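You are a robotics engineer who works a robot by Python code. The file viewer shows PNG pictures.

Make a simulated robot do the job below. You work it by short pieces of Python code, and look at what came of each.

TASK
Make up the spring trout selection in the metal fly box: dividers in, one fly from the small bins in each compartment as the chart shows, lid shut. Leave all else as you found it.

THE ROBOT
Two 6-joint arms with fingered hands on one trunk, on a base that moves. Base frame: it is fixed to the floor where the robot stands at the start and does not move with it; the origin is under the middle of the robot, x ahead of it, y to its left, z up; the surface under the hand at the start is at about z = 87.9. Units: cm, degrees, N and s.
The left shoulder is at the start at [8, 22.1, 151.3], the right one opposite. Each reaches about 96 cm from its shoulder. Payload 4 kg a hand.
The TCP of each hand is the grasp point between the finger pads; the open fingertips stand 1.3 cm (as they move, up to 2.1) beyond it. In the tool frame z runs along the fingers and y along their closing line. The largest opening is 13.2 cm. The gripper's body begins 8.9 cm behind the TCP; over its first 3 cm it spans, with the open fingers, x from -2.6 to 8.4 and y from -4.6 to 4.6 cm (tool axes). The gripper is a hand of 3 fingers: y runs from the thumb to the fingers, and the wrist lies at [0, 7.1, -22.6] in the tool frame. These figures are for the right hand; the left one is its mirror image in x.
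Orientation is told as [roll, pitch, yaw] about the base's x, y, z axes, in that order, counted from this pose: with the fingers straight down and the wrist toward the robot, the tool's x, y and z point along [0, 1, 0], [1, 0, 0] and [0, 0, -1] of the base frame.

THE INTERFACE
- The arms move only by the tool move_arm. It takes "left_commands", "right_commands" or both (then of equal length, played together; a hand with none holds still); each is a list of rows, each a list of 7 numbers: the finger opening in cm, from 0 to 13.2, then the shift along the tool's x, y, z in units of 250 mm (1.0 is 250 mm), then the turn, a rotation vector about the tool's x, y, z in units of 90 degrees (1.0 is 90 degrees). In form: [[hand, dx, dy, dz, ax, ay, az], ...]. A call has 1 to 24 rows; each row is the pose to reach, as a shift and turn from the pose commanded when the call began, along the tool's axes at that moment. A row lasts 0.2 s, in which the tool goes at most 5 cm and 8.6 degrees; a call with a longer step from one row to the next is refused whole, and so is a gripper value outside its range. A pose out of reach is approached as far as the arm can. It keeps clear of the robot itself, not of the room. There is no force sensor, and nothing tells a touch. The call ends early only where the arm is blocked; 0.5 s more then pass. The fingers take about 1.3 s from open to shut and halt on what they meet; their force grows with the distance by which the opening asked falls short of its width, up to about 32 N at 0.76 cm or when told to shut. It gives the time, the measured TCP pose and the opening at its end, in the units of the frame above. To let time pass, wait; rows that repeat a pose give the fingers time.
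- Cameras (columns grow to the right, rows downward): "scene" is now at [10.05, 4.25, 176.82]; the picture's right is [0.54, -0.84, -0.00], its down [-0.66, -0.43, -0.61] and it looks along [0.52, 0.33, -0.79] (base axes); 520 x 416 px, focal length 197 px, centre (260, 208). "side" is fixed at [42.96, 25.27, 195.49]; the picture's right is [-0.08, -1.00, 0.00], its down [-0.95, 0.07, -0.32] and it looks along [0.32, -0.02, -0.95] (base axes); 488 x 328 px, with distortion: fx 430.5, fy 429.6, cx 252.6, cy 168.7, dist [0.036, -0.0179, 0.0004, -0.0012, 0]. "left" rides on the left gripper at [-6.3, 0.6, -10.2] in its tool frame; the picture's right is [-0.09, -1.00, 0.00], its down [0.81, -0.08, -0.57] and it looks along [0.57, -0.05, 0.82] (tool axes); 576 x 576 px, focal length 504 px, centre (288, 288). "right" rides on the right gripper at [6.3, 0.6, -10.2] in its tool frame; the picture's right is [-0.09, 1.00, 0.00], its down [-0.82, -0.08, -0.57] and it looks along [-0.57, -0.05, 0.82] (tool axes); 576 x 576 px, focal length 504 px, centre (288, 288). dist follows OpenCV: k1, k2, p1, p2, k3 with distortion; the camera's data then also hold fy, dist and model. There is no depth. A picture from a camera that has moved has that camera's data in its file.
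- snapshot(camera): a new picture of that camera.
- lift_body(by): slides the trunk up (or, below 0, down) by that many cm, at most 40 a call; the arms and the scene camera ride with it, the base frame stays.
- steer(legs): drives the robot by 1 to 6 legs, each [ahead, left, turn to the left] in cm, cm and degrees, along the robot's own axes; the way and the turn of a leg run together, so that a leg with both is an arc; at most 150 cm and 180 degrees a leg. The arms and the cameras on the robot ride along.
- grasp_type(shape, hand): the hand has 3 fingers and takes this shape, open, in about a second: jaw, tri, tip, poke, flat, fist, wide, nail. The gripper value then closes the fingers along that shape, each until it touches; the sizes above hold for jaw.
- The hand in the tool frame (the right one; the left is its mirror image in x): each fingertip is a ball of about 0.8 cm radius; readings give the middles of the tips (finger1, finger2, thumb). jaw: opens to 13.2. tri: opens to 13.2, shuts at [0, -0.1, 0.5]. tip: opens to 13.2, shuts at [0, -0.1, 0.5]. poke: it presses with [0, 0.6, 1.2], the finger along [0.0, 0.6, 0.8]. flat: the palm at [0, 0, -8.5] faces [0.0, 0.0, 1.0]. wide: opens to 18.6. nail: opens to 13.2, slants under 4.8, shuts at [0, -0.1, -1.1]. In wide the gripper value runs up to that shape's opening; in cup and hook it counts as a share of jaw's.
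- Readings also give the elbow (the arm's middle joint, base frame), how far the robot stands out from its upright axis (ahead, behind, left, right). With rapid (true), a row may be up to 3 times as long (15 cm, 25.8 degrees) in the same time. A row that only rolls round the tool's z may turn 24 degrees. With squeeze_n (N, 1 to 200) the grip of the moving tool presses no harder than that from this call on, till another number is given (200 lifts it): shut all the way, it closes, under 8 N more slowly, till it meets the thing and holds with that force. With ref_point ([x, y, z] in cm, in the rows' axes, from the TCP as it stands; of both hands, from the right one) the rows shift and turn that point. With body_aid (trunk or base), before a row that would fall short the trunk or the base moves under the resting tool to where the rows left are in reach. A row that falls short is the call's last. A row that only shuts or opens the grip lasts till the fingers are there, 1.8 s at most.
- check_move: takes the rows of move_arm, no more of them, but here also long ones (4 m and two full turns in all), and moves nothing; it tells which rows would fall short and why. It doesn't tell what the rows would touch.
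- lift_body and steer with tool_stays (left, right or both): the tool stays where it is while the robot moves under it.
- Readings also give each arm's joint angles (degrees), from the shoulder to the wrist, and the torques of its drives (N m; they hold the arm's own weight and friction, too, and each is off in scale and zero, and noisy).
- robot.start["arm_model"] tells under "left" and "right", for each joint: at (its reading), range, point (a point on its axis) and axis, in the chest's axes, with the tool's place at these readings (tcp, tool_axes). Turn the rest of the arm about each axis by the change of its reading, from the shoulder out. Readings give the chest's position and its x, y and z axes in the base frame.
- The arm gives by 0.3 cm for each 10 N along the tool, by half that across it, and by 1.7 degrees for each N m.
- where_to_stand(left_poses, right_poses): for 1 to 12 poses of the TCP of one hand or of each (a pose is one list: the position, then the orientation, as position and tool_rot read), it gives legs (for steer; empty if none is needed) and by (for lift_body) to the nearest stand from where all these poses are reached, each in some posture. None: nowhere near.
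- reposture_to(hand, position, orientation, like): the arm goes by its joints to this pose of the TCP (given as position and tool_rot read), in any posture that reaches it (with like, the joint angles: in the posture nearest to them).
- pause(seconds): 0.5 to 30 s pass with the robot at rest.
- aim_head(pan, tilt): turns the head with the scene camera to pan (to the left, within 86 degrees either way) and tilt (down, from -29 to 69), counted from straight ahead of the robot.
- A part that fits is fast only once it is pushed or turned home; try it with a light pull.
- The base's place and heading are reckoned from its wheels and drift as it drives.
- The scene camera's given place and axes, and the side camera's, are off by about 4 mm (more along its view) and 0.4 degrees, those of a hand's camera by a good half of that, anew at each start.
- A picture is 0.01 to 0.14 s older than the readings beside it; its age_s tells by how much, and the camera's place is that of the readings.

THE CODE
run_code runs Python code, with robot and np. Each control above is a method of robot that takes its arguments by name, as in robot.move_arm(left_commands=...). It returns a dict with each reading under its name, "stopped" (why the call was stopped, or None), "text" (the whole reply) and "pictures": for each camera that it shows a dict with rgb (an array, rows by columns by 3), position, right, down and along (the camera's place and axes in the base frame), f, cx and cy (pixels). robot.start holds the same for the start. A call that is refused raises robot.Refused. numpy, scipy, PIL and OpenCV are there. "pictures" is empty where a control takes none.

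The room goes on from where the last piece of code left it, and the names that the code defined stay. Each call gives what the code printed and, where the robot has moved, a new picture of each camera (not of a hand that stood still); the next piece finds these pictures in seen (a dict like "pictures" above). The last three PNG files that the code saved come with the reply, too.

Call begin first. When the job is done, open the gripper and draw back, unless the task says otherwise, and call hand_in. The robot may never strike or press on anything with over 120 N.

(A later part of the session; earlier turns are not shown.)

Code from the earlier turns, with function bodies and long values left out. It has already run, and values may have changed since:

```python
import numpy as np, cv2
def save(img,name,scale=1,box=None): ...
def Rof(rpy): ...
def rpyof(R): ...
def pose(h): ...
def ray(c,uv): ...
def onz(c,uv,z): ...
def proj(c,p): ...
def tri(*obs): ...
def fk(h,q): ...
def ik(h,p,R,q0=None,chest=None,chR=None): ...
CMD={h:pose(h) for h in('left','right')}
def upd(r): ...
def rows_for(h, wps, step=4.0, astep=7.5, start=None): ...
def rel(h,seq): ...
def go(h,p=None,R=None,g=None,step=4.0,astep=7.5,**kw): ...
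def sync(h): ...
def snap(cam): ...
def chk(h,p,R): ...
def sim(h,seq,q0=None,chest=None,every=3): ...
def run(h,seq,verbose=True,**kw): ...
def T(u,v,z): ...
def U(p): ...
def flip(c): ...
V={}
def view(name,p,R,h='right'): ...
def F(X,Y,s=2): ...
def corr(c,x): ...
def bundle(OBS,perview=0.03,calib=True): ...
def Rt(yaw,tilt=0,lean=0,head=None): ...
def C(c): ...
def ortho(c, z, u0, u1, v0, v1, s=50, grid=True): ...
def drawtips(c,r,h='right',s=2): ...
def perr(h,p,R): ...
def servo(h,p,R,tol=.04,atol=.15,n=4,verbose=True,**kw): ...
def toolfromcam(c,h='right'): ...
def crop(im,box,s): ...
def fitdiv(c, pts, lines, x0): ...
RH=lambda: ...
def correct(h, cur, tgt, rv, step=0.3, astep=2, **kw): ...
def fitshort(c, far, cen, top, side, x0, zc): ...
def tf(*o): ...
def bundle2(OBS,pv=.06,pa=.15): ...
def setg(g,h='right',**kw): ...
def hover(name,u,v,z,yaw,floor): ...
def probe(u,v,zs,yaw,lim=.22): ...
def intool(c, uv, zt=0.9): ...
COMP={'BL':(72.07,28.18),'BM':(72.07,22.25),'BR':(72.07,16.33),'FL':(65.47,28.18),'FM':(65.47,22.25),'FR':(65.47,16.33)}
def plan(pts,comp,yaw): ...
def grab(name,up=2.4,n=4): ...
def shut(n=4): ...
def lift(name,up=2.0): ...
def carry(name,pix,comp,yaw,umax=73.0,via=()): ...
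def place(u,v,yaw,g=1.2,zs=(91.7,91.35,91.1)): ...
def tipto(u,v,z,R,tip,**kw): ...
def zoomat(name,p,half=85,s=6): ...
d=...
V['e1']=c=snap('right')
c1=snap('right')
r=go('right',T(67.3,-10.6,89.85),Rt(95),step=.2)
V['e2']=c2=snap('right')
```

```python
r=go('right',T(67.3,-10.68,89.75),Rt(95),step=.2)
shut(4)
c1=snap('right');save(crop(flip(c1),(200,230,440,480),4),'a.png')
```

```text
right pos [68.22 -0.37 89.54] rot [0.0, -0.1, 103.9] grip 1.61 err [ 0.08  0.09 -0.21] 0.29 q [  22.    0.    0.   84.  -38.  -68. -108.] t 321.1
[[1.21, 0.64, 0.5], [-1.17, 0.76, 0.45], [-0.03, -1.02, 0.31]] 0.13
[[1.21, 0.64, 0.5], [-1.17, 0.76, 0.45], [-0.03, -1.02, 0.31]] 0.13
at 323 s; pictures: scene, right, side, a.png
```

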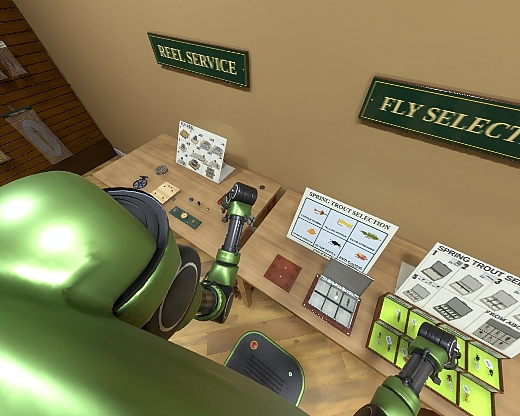

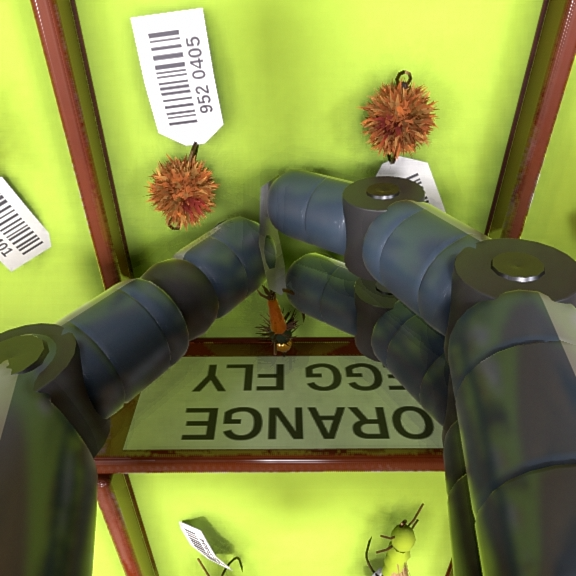

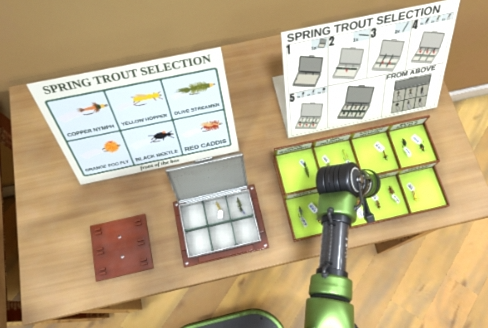

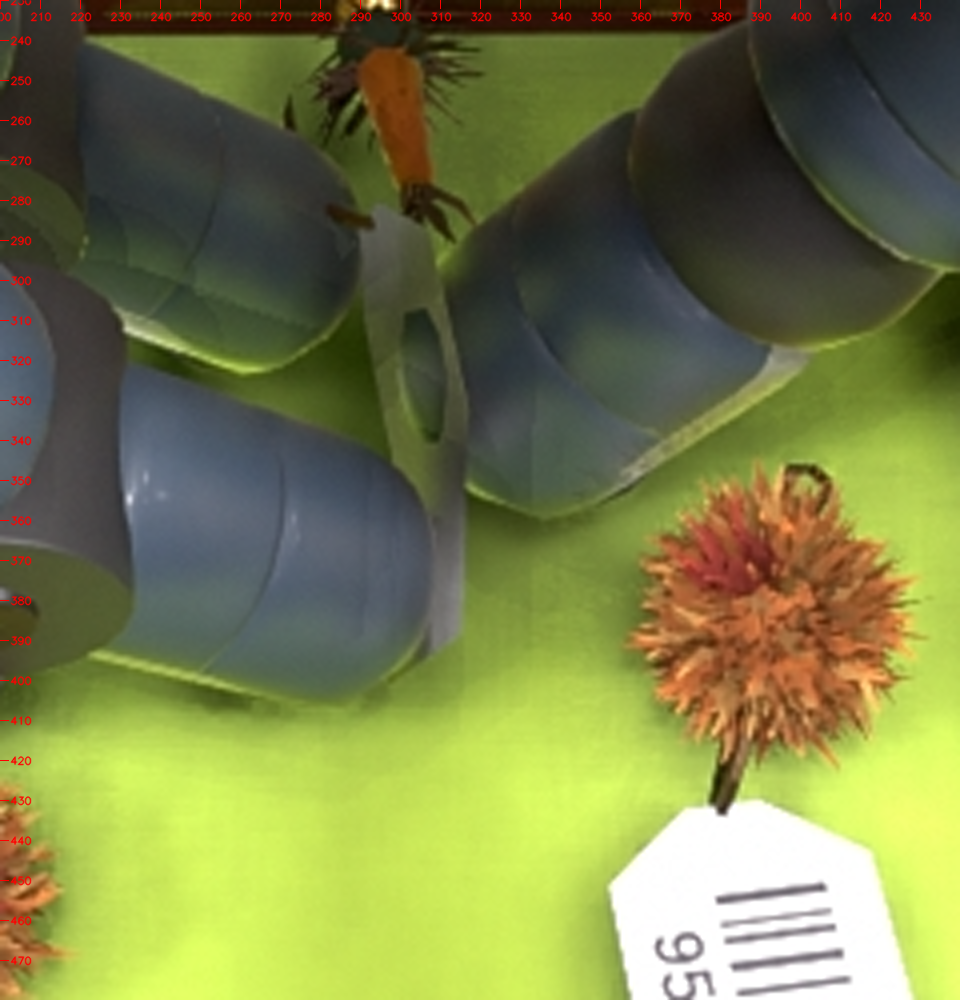

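```python
r=go('right',T(67.1,-10.5,90.4),Rt(95),step=.2);ims=[snap('right')]
r=go('right',T(66.6,-10.3,91.4),Rt(95),step=.3);ims.append(snap('right'));print(r['right_fingertips'],r['right_grip_width'])
r=upd(robot.pause(seconds=2.5));ims.append(snap('right'));print(r['right_fingertips'],r['right_grip_width'])
V['n5']=ims[-1]
save(np.hstack([crop(flip(c),(240,200,360,420),3.7) for c in ims]),'a.png')
```

```text
right pos [67.98 -0.42 90.29] rot [-0.1, -0.1, 103.9] grip 0.11 err [ 0.06 -0.11 -0.11] 0.3 q [  22.   -0.    0.   85.  -38.  -69. -108.] t 324.8
right pos [67.51 -0.24 91.2 ] rot [-0.1, -0.1, 103.9] grip 0.11 err [ 0.12 -0.05 -0.2 ] 0.3 q [  22.   -1.    0.   88.  -37.  -70. -109.] t 326.0
[[1.21, 0.64, 0.5], [-1.17, 0.76, 0.45], [-0.03, -1.02, 0.31]] 0.11
[[1.21, 0.64, 0.5], [-1.17, 0.76, 0.45], [-0.03, -1.02, 0.31]] 0.11
at 329 s; pictures: scene, right, side, a.png
```

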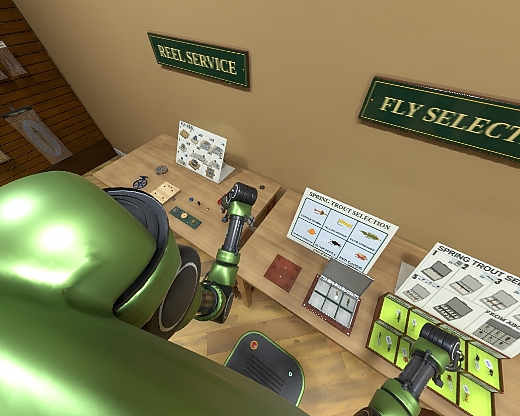

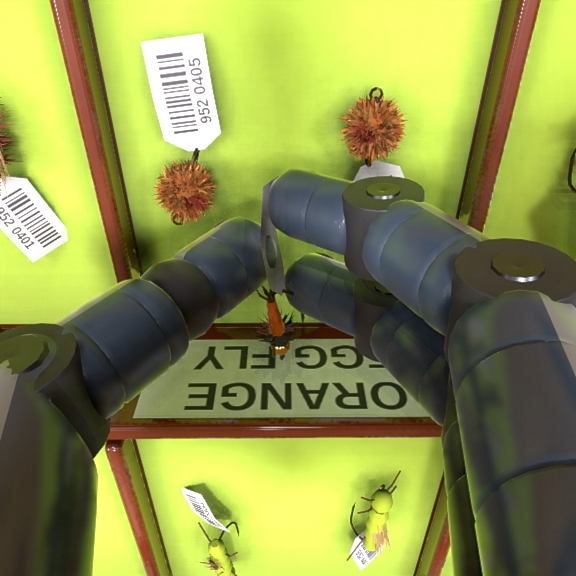

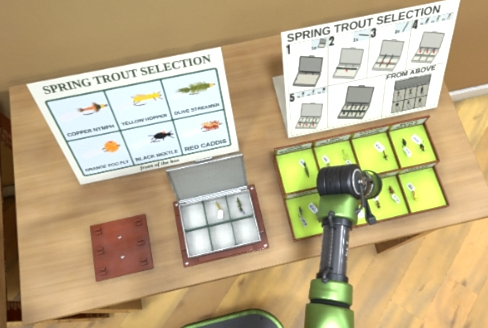

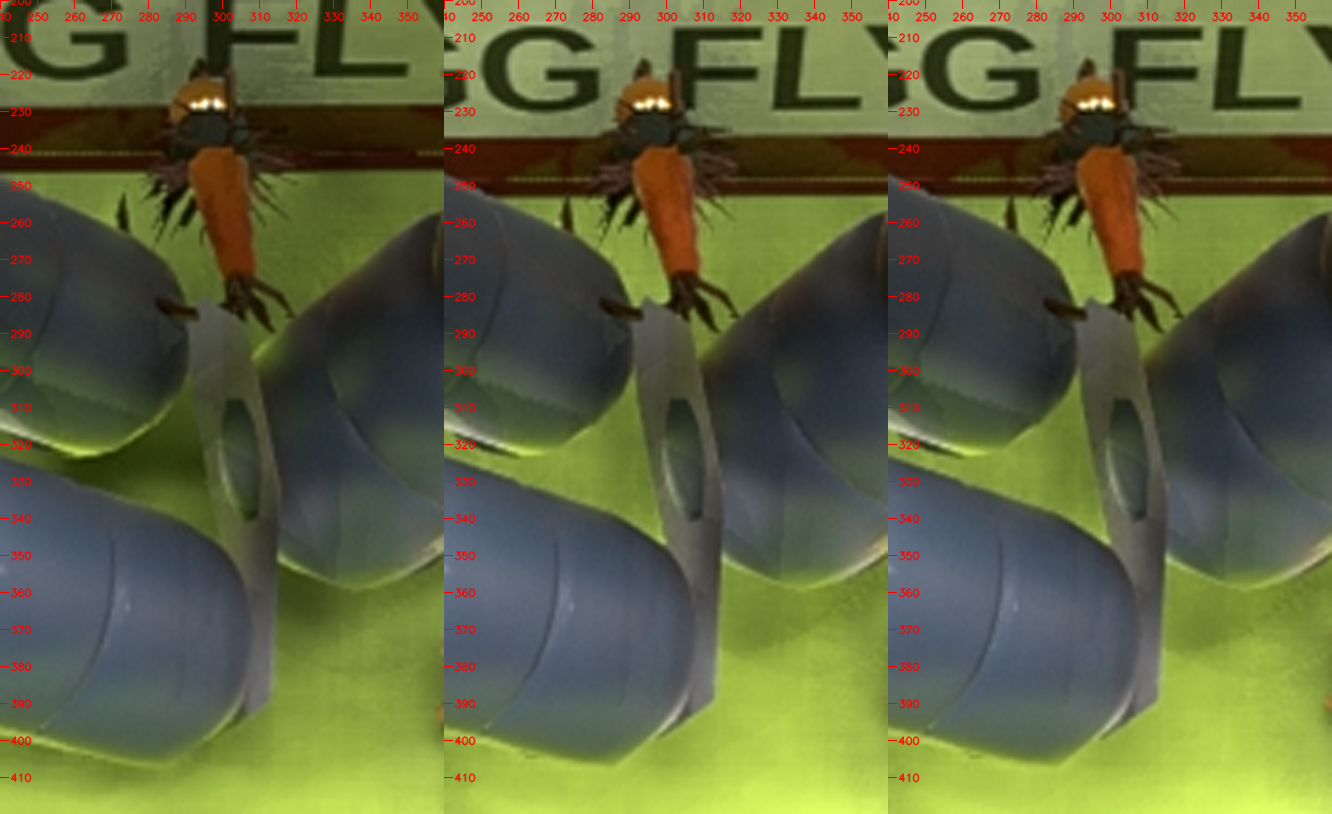

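```python
pts=[intool(V['n5'],uv,z) for uv,z in [((294,216),.8),((313,389),-.1),((298,400),1.2)]];print(np.array(pts))
print(plan(pts,'BL',92))
s=rows_for('right',[(T(66,-10.3,93.5),Rt(95),0),(T(66,8,93.8),Rt(95),0),(T(69,28.2,93.8),Rt(92),0),(T(71.0,28.2,92.4),Rt(92),0)],step=3)
r=run('right',s);V['n6']=c=snap('right');save(flip(c),'a.png',2)
```

```text
[[-4.02 -0.22  0.8 ]
 [ 1.92 -0.05 -0.1 ]
 [ 1.6   0.23  1.2 ]]
extent u 5.9463468350881765 v 0.29031380778999333 mid [ 1.05  0.03 -0.55]
(np.float64(71.01566071815444), np.float64(28.150431310033614))
right pos [66.2  38.68 92.11] rot [0.1, 0.2, 100.8] grip 0.2 err [ 0.24  0.15 -0.29] 0.28 q [ -32.   14.    0.   71.  -35. -105.  -63.] t 332.3
at 332 s; pictures: scene, right, side, a.png
```

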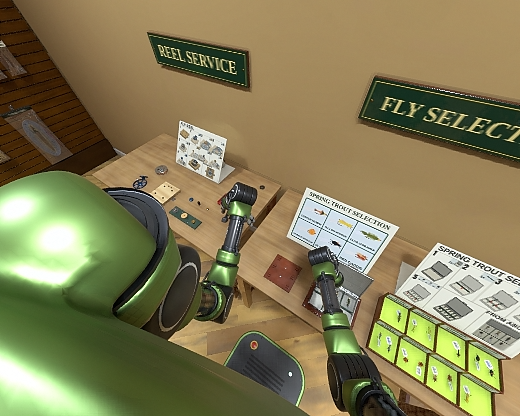

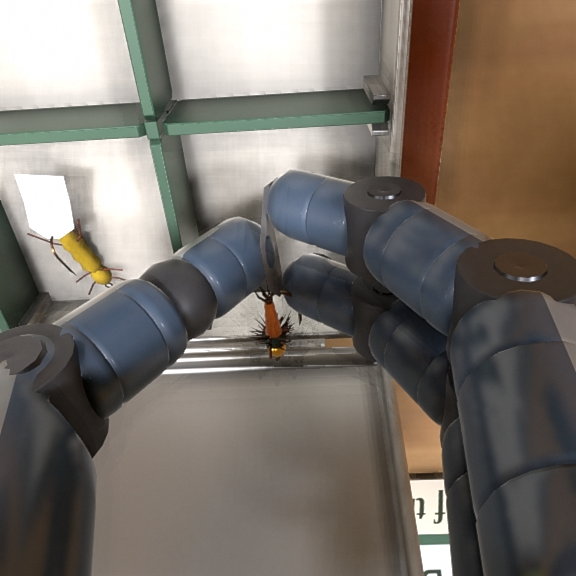

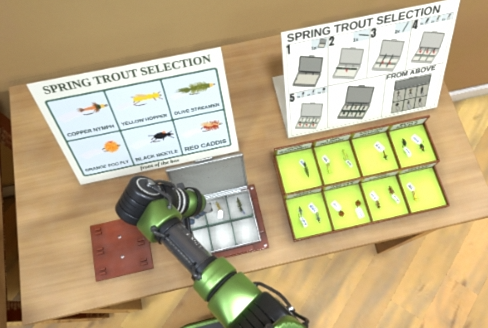

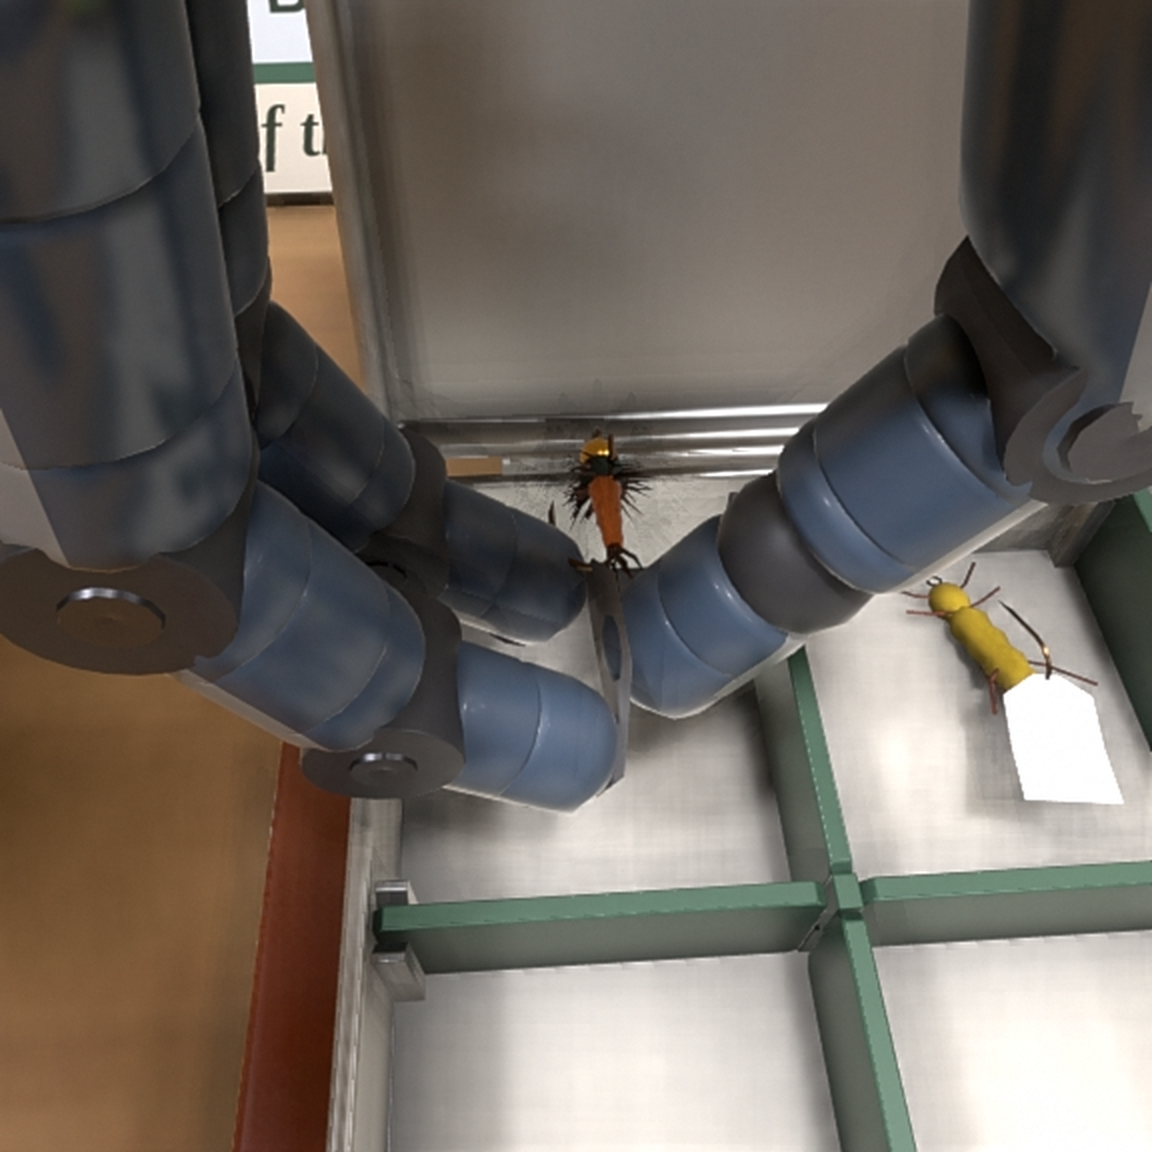

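```python
place(70.85,28.15,92,g=1.0,zs=(91.8,91.45,91.2))
```

```text
91.8 [71.03 28.19 91.82] [-2.52, 13.53, 1.56, 8.94, 0.0, 0.13, 0.44] [0.5, 0.48, 0.31]
91.45 [70.96 28.16 91.49] [-2.08, 12.72, 2.11, 8.84, -0.18, 0.11, 0.45] [0.5, 0.48, 0.31]
91.2 [70.95 28.25 91.12] [-2.97, 13.65, 2.23, 8.93, -0.18, 0.27, 0.61] [0.5, 0.48, 0.31]
right pos [65.8  38.43 91.29] rot [0.1, 0.2, 100.8] grip 0.67 err [-0.02 -0.03 -0.06] 0.28 q [ -32.   14.    0.   70.  -35. -104.  -62.] t 335.9
[[1.18, 1.26, 0.53], [-1.19, 1.29, 0.55], [0.0, -1.47, 0.48]] 1.05
right pos [65.45 38.43 94.5 ] rot [0.0, 0.2, 100.8] grip 1.05 err [0.02 0.03 0.  ] 0.26 q [ -32.   12.    0.   77.  -36. -109.  -65.] t 338.6
at 339 s; pictures: scene, right, side, a.png, b.png
```

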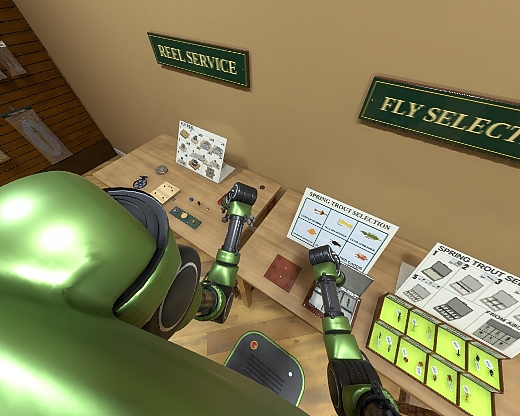

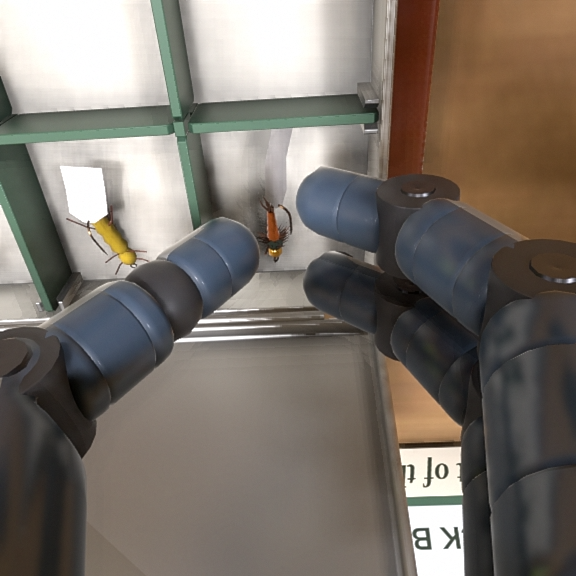

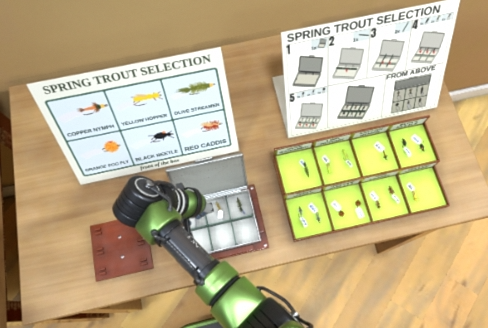

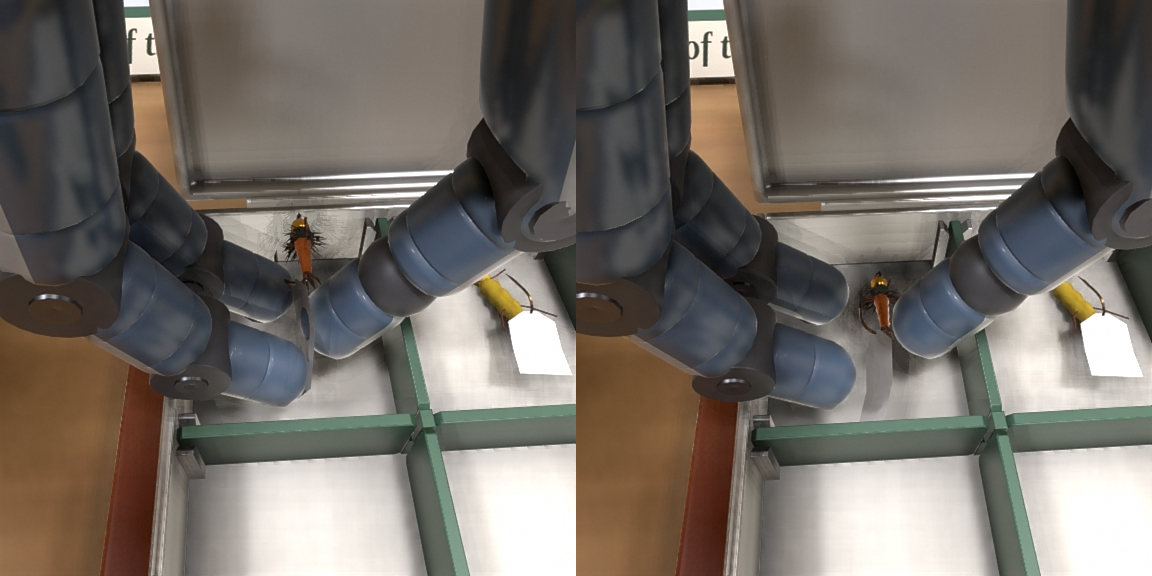

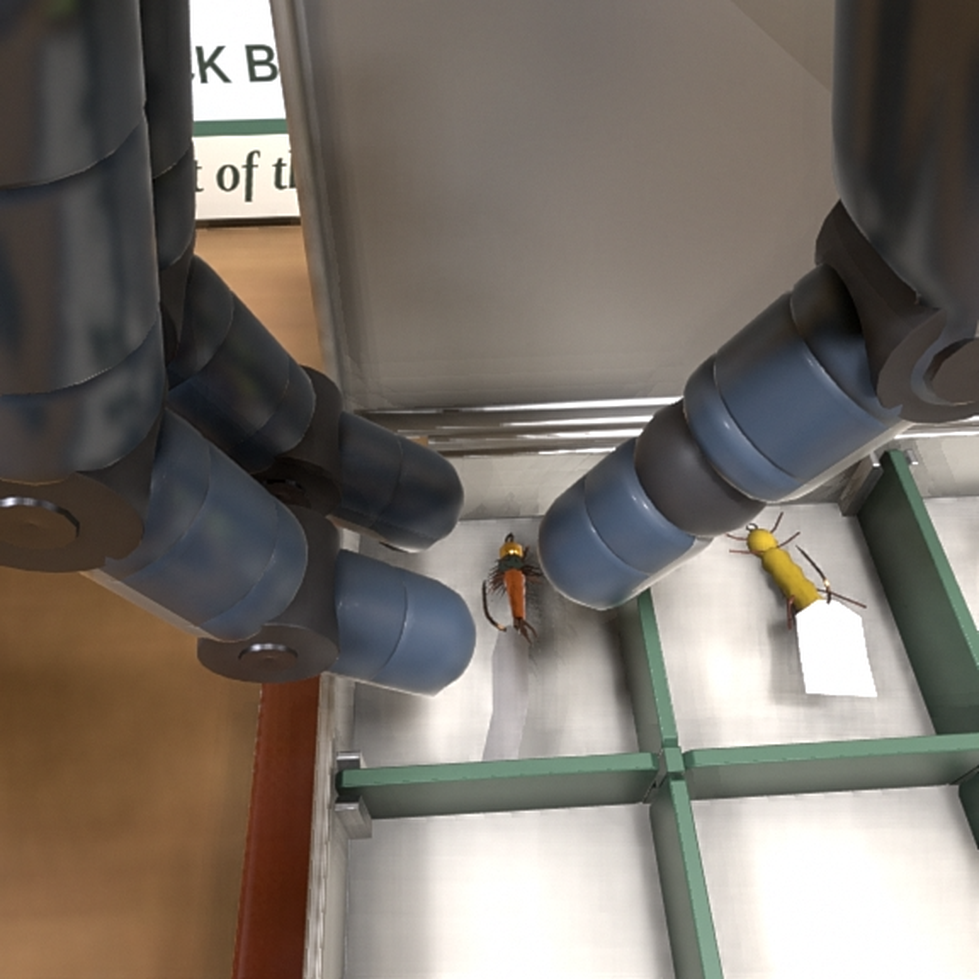

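```python
s=rows_for('right',[(T(67,20,96.5),Rt(92),1.5),(T(66,-15,97),Rt(90),1.5),(T(67.55,-22.1,95),Rt(88),1.5)]);r=run('right',s)
hover('c1',67.55,-22.1,91.6,88,88.3)
```

```text
right pos [ 70.32 -11.96  94.95] rot [-0.2, 0.0, 96.9] grip 1.59 err [ 0.22 -0.25 -0.05] 0.34 q [  36.   10.    0.   81.  -35.  -70. -117.] t 342.7
right pos [ 70.21 -11.74  91.47] rot [-0.2, 0.0, 96.9] grip 1.59 err [ 0.11 -0.03 -0.13] 0.34 q [  36.   10.    0.   75.  -36.  -65. -114.] t 344.5
[[1.22, 1.56, 0.53], [-1.1, 1.5, 0.55], [0.05, -1.69, 0.42]]
at 345 s; pictures: scene, right, side, a.png
```

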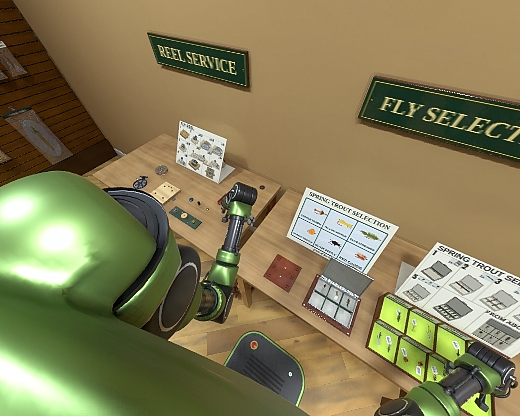

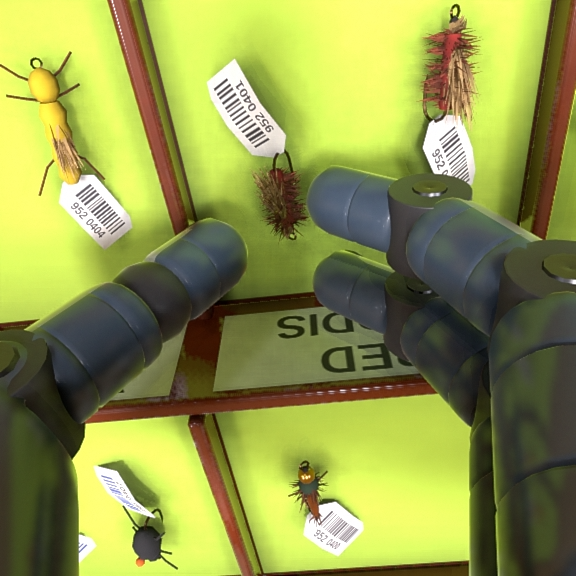

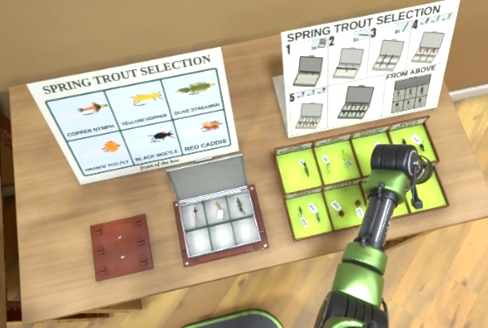

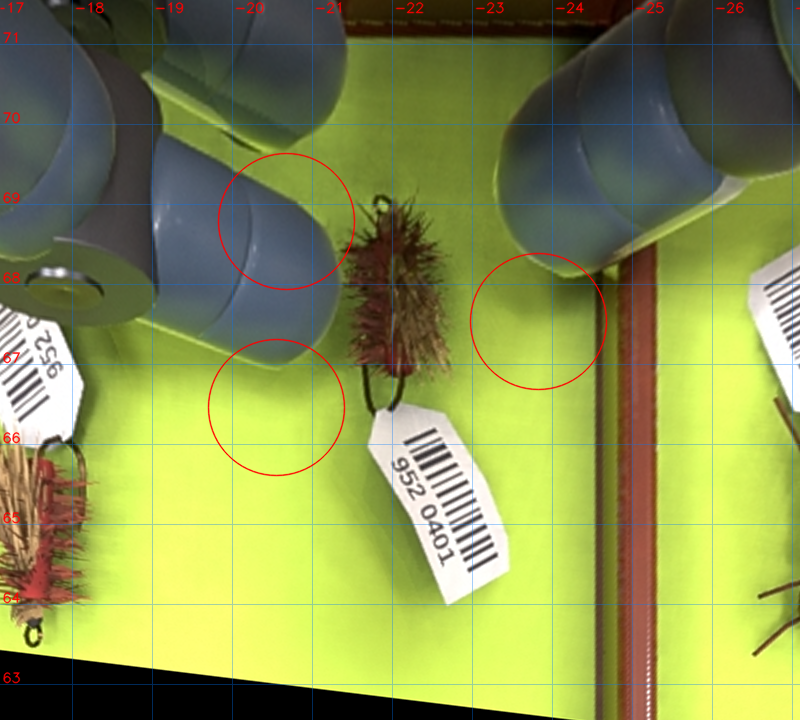

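```python
r=go('right',T(67.65,-21.9,90.6),Rt(93),g=1.25,step=.4);setg(1.25)
r=probe(67.65,-21.9,[90.2,89.95,89.78],93,lim=.08)
c0=snap('right');save(crop(flip(c0),(200,240,420,540),3),'a.png')
```

```text
right pos [ 70.41 -11.62  90.39] rot [0.2, 0.0, 101.6] grip 1.43 err [ 0.24 -0.12 -0.21] 0.2 q [  36.   10.    0.   73.  -35.  -61. -117.] t 346.1
90.2 [ 67.79 -21.83  90.02] [-1.98, 12.98, 1.45, 8.47, -0.14, 0.67, 0.45] [0.45, 0.45, 0.43]
89.95 [ 67.76 -21.95  89.82] [-1.6, 12.25, 2.3, 8.8, -0.06, 0.68, 0.58] [0.45, 0.45, 0.43]
89.78 [ 67.8  -21.81  89.72] [-2.43, 12.93, 1.92, 8.81, -0.02, 0.72, 0.51] [0.45, 0.45, 0.43]
at 349 s; pictures: scene, right, side, a.png
```

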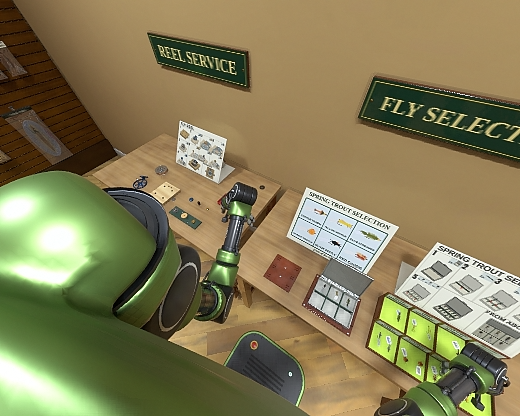

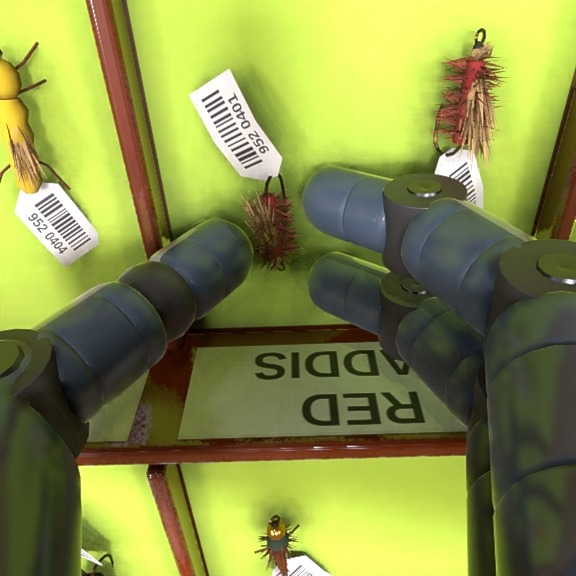

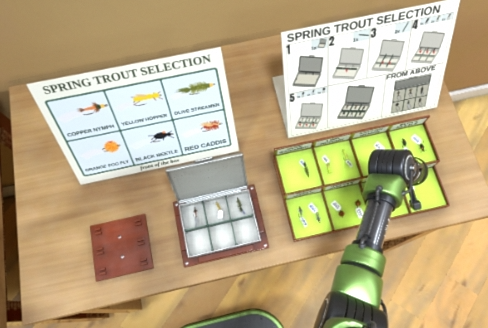

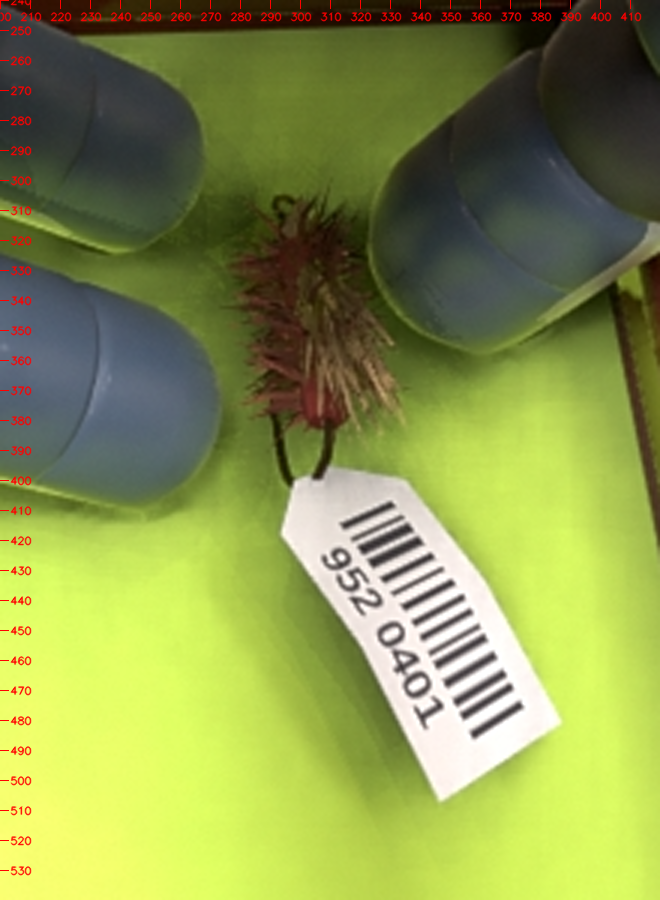

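```python
r=go('right',T(67.6,-21.9,89.68),Rt(93))
shut(3.5);ims=[snap('right')]
def testlift(name,box=(240,260,420,540),s=2):
    r=go('right',CMD['right'][0]+[0,0,.6],step=.2,verbose=False);ims.append(snap('right'))
    r=go('right',CMD['right'][0]+[0,0,.7],step=.3);ims.append(snap('right'));print(r['right_fingertips'],r['right_grip_width'])
    r=upd(robot.pause(seconds=2));ims.append(snap('right'));print(r['right_fingertips'],r['right_grip_width'])
    V[name]=ims[-1];save(np.hstack([crop(flip(c),box,s) for c in ims]),'a.png')
testlift('c2')
```

```text
right pos [ 70.29 -11.51  89.69] rot [0.1, 0.0, 101.6] grip 1.42 err [ 0.17 -0.    0.01] 0.1 q [  36.   10.    0.   72.  -36.  -60. -116.] t 349.4
[[1.16, 1.23, 0.49], [-1.16, 0.62, 0.39], [-0.03, -1.27, 0.33]] 0.66
[[1.16, 1.23, 0.49], [-1.16, 0.62, 0.39], [-0.03, -1.27, 0.33]] 0.66
right pos [ 70.39 -11.55  90.87] rot [0.2, 0.0, 101.6] grip 0.65 err [ 0.27 -0.04 -0.11] 0.2 q [  36.   10.    0.   74.  -35.  -62. -117.] t 353.3
[[1.16, 1.23, 0.49], [-1.16, 0.62, 0.39], [-0.03, -1.27, 0.33]] 0.65
[[1.16, 1.23, 0.49], [-1.16, 0.62, 0.39], [-0.03, -1.27, 0.33]] 0.65
at 355 s; pictures: scene, right, side, a.png
```

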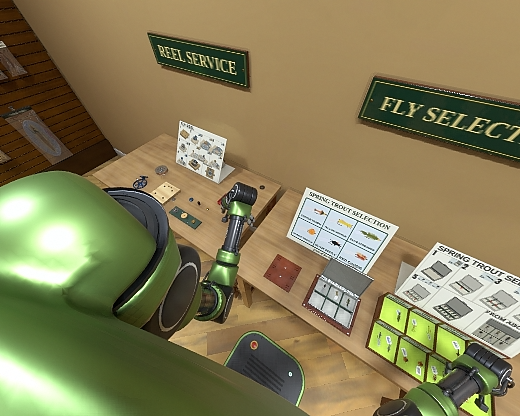

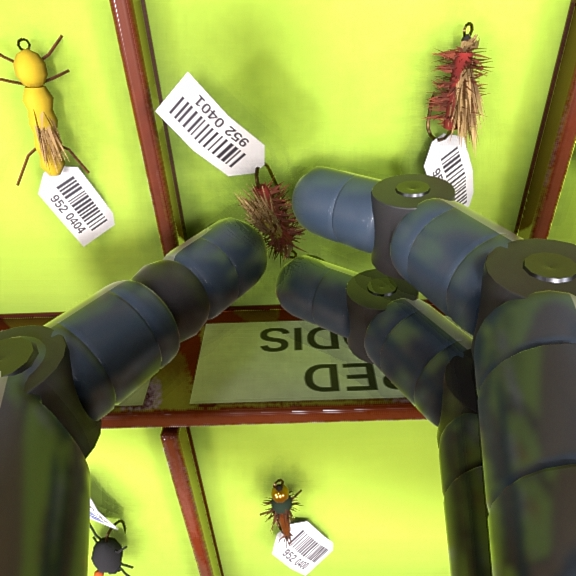

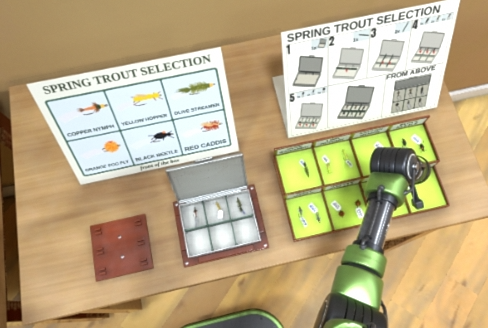

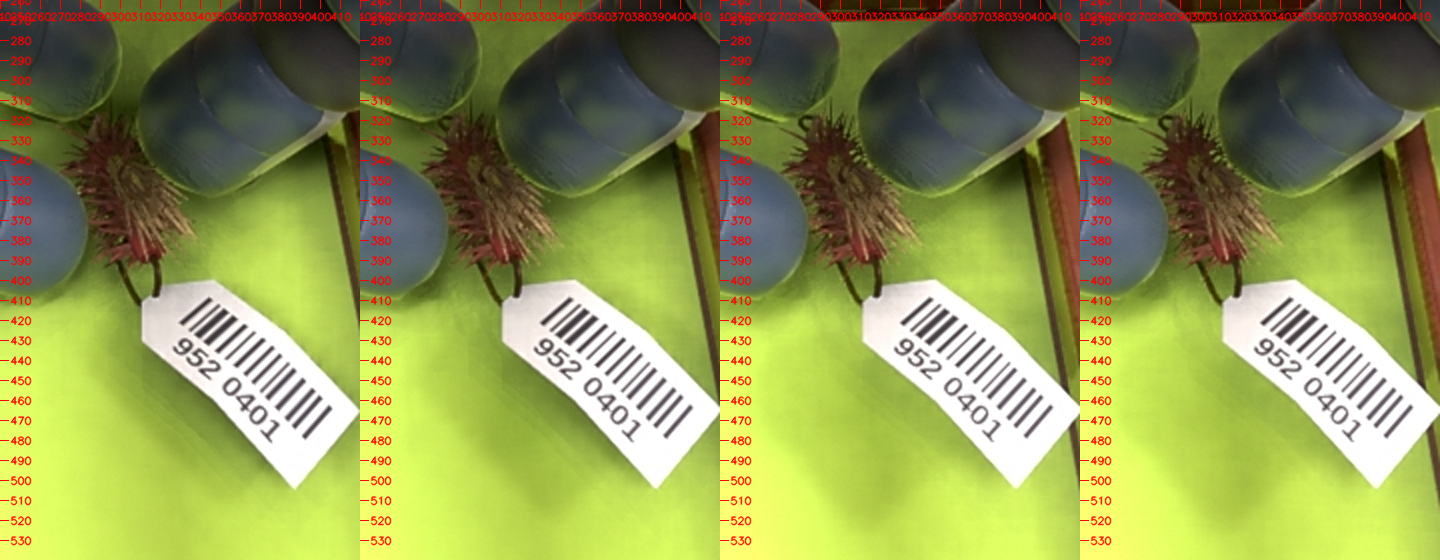

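```python
def carry(name,pix,comp,yaw,umax=73.0,via=(),w=.6,zc=93.6):
    pts=[intool(V[name],uv,z) for uv,z in pix];print(np.array(pts))
    u,v=plan(pts,comp,yaw);print('ideal',u,v)
    v=v*w+COMP[comp][1]*(1-w);u=min(u-.15,umax)
    p,R=CMD['right'];q=U(p)
    wp=[(T(q[0]-.3,q[1],max(q[2],zc)),R,0)]+[(T(*a),Rt(yaw),0) for a in via]+[(T(u,v,93.6),Rt(yaw),0),(T(u,v,92.4),Rt(yaw),0)]
    s=rows_for('right',wp,step=3,astep=5);qq=None
    for a,b,g in s[::3]+s[-1:]:
        qq,e=ik('right',a,b,qq)
        if e>.1:print('IK fail',U(a),qq);return
    r=run('right',s);print(r['right_grip_width'])
    V[name+'c']=c=snap('right');save(flip(c),'a.png',2);return u,v
uv=carry('c2',[((281,318),1.1),((388,504),0.7),((421,465),1.2),((311,429),.7)],'FR',88,umax=66.4,via=[(66,-10,93.6)]);print(uv)
```

```text
[[-0.68  0.45  1.1 ]
 [ 4.21 -1.34  0.7 ]
 [ 3.37 -2.33  1.2 ]
 [ 2.51  0.04  0.7 ]]
extent u 4.947374749357743 v 2.6388125379762633 mid [-1.78 -0.89 -0.95]
ideal 67.24623746271152 17.223450671121164
right pos [63.19 26.57 92.25] rot [0.0, 0.0, 96.6] grip 0.49 err [ 0.07 -0.07 -0.15] 0.03 q [ -21.   -1.    0.   89.  -37. -103.  -71.] t 358.8
0.49
(66.4, np.float64(16.866070402672698))
at 359 s; pictures: scene, right, side, a.png
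```

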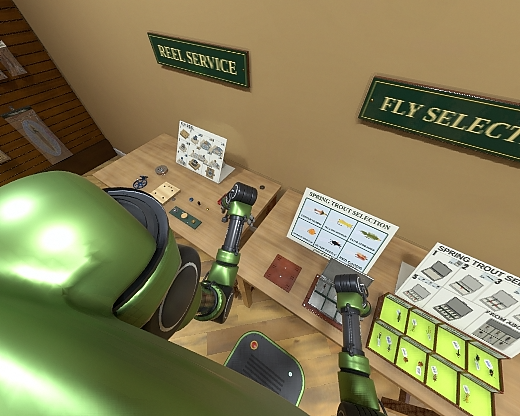

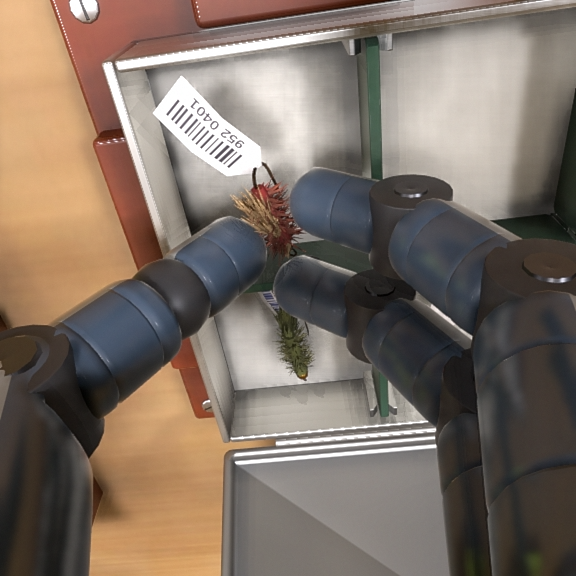

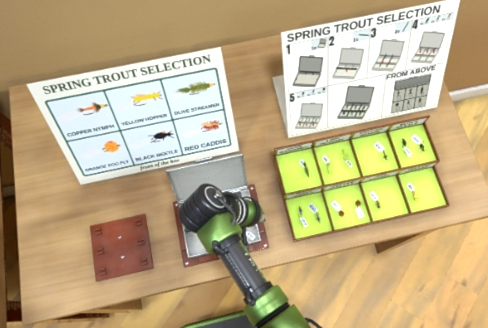

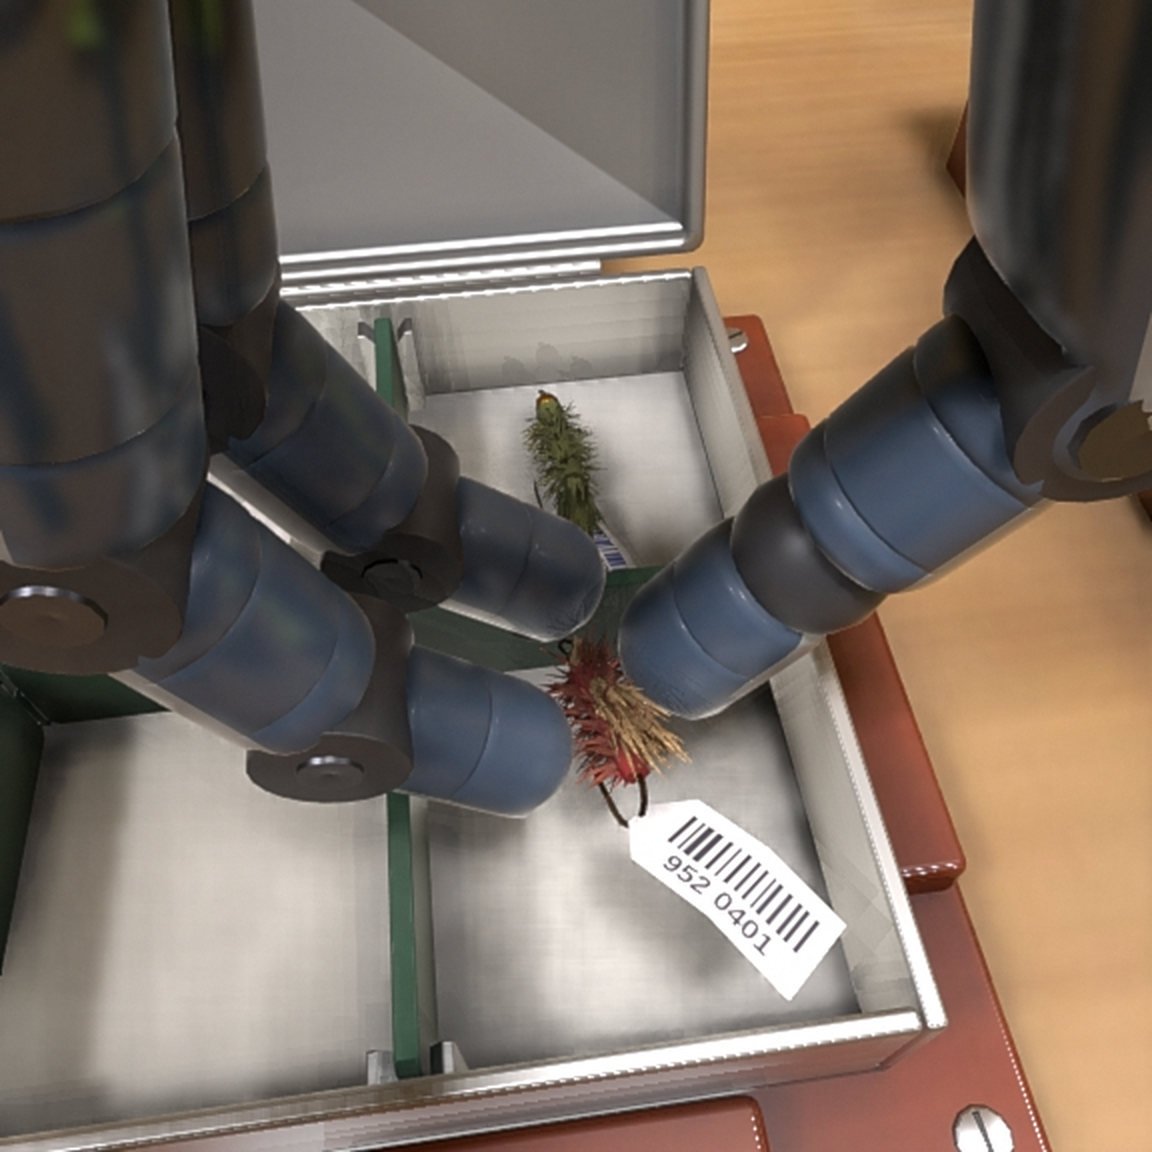

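```python
r=go('right',T(66.7,16.85,92.2),Rt(94),astep=3)
place(66.7,16.85,94,g=1.35,zs=(91.8,91.5,91.3))
```

```text
right pos [63.61 26.79 92.09] rot [0.2, 0.1, 102.5] grip 0.48 err [ 0.19  0.12 -0.11] 0.26 q [ -21.   -1.    0.   89.  -38. -100.  -75.] t 359.6
91.8 [66.98 16.81 91.66] [-2.17, 8.87, 1.41, 8.47, -0.06, 0.29, 0.61] [0.51, 0.33, 0.38]
91.5 [66.92 16.88 91.42] [-2.0, 9.06, 1.63, 8.18, -0.07, 0.3, 0.44] [0.51, 0.33, 0.38]
91.3 [66.95 16.79 91.22] [-2.4, 9.6, 1.64, 8.52, -0.11, 0.26, 0.43] [0.51, 0.33, 0.38]
right pos [63.6  26.74 91.35] rot [0.2, 0.1, 102.6] grip 1.23 err [ 0.18  0.07 -0.1 ] 0.23 q [-21.  -1.   0.  88. -38. -99. -75.] t 362.6
[[1.19, 1.42, 0.55], [-1.24, 1.47, 0.48], [0.03, -1.51, 0.45]] 1.25
right pos [62.98 26.66 94.45] rot [0.2, 0.1, 102.6] grip 1.25 err [-0.04  0.05 -0.05] 0.23 q [ -21.   -2.    0.   94.  -39. -103.  -78.] t 365.0
at 365 s; pictures: scene, right, side, a.png, b.png
```

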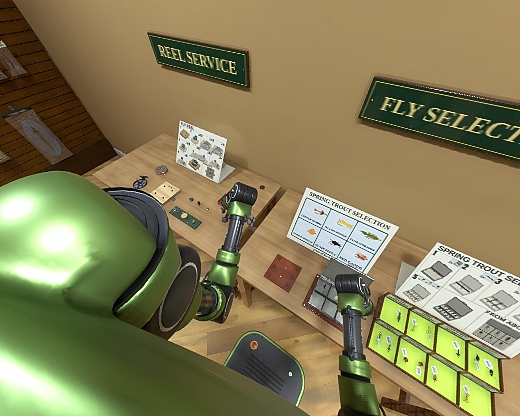

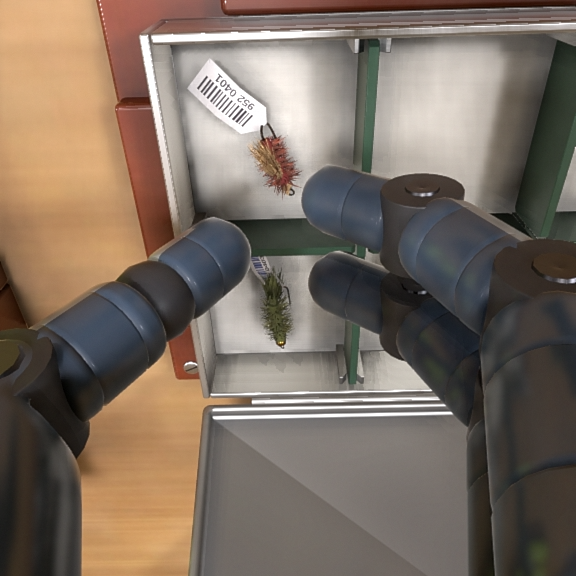

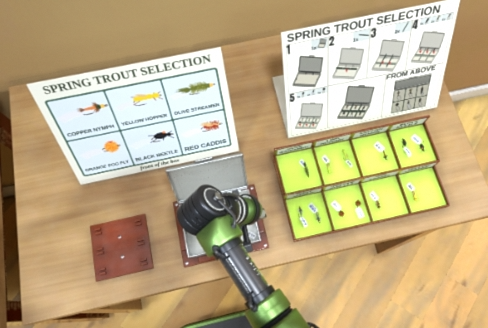

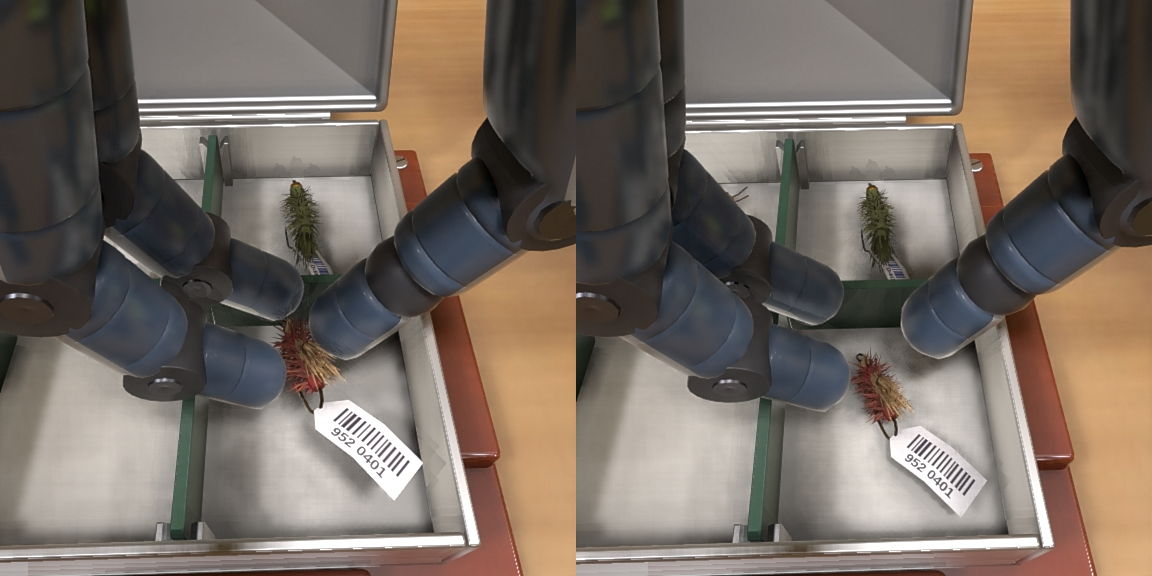

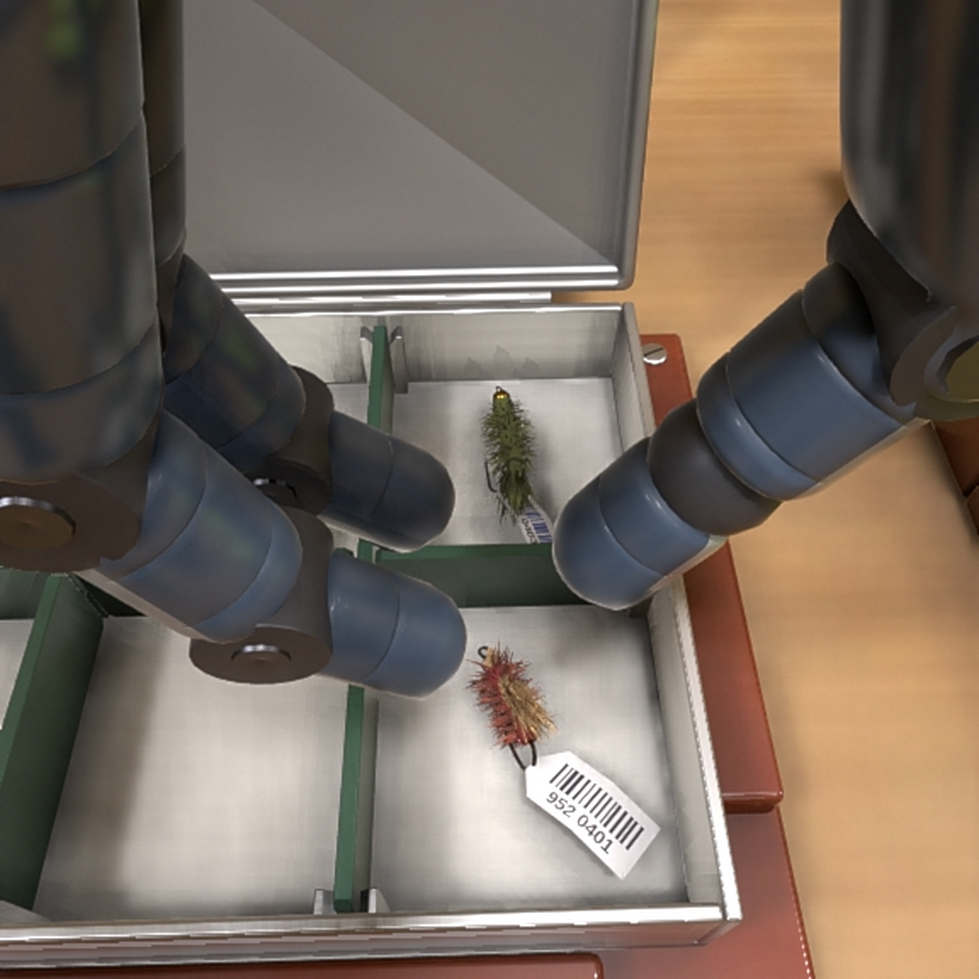

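```python
print(pose('right'))
```

```text
(array([62.98, 26.66, 94.45]), array([[-0.98, -0.22, -0.  ],
       [-0.22,  0.98, -0.  ],
       [ 0.  , -0.  , -1.  ]]))
at 365 s; pictures: none, as the robot has not moved
```

```python
c=snap('side');save(c,'a.png',3)
c=snap('right');save(flip(c),'b.png',1.6)
c=snap('scene');save(c,'c.png',2.5)
```

```text
at 365 s; pictures: a.png, b.png, c.png
```

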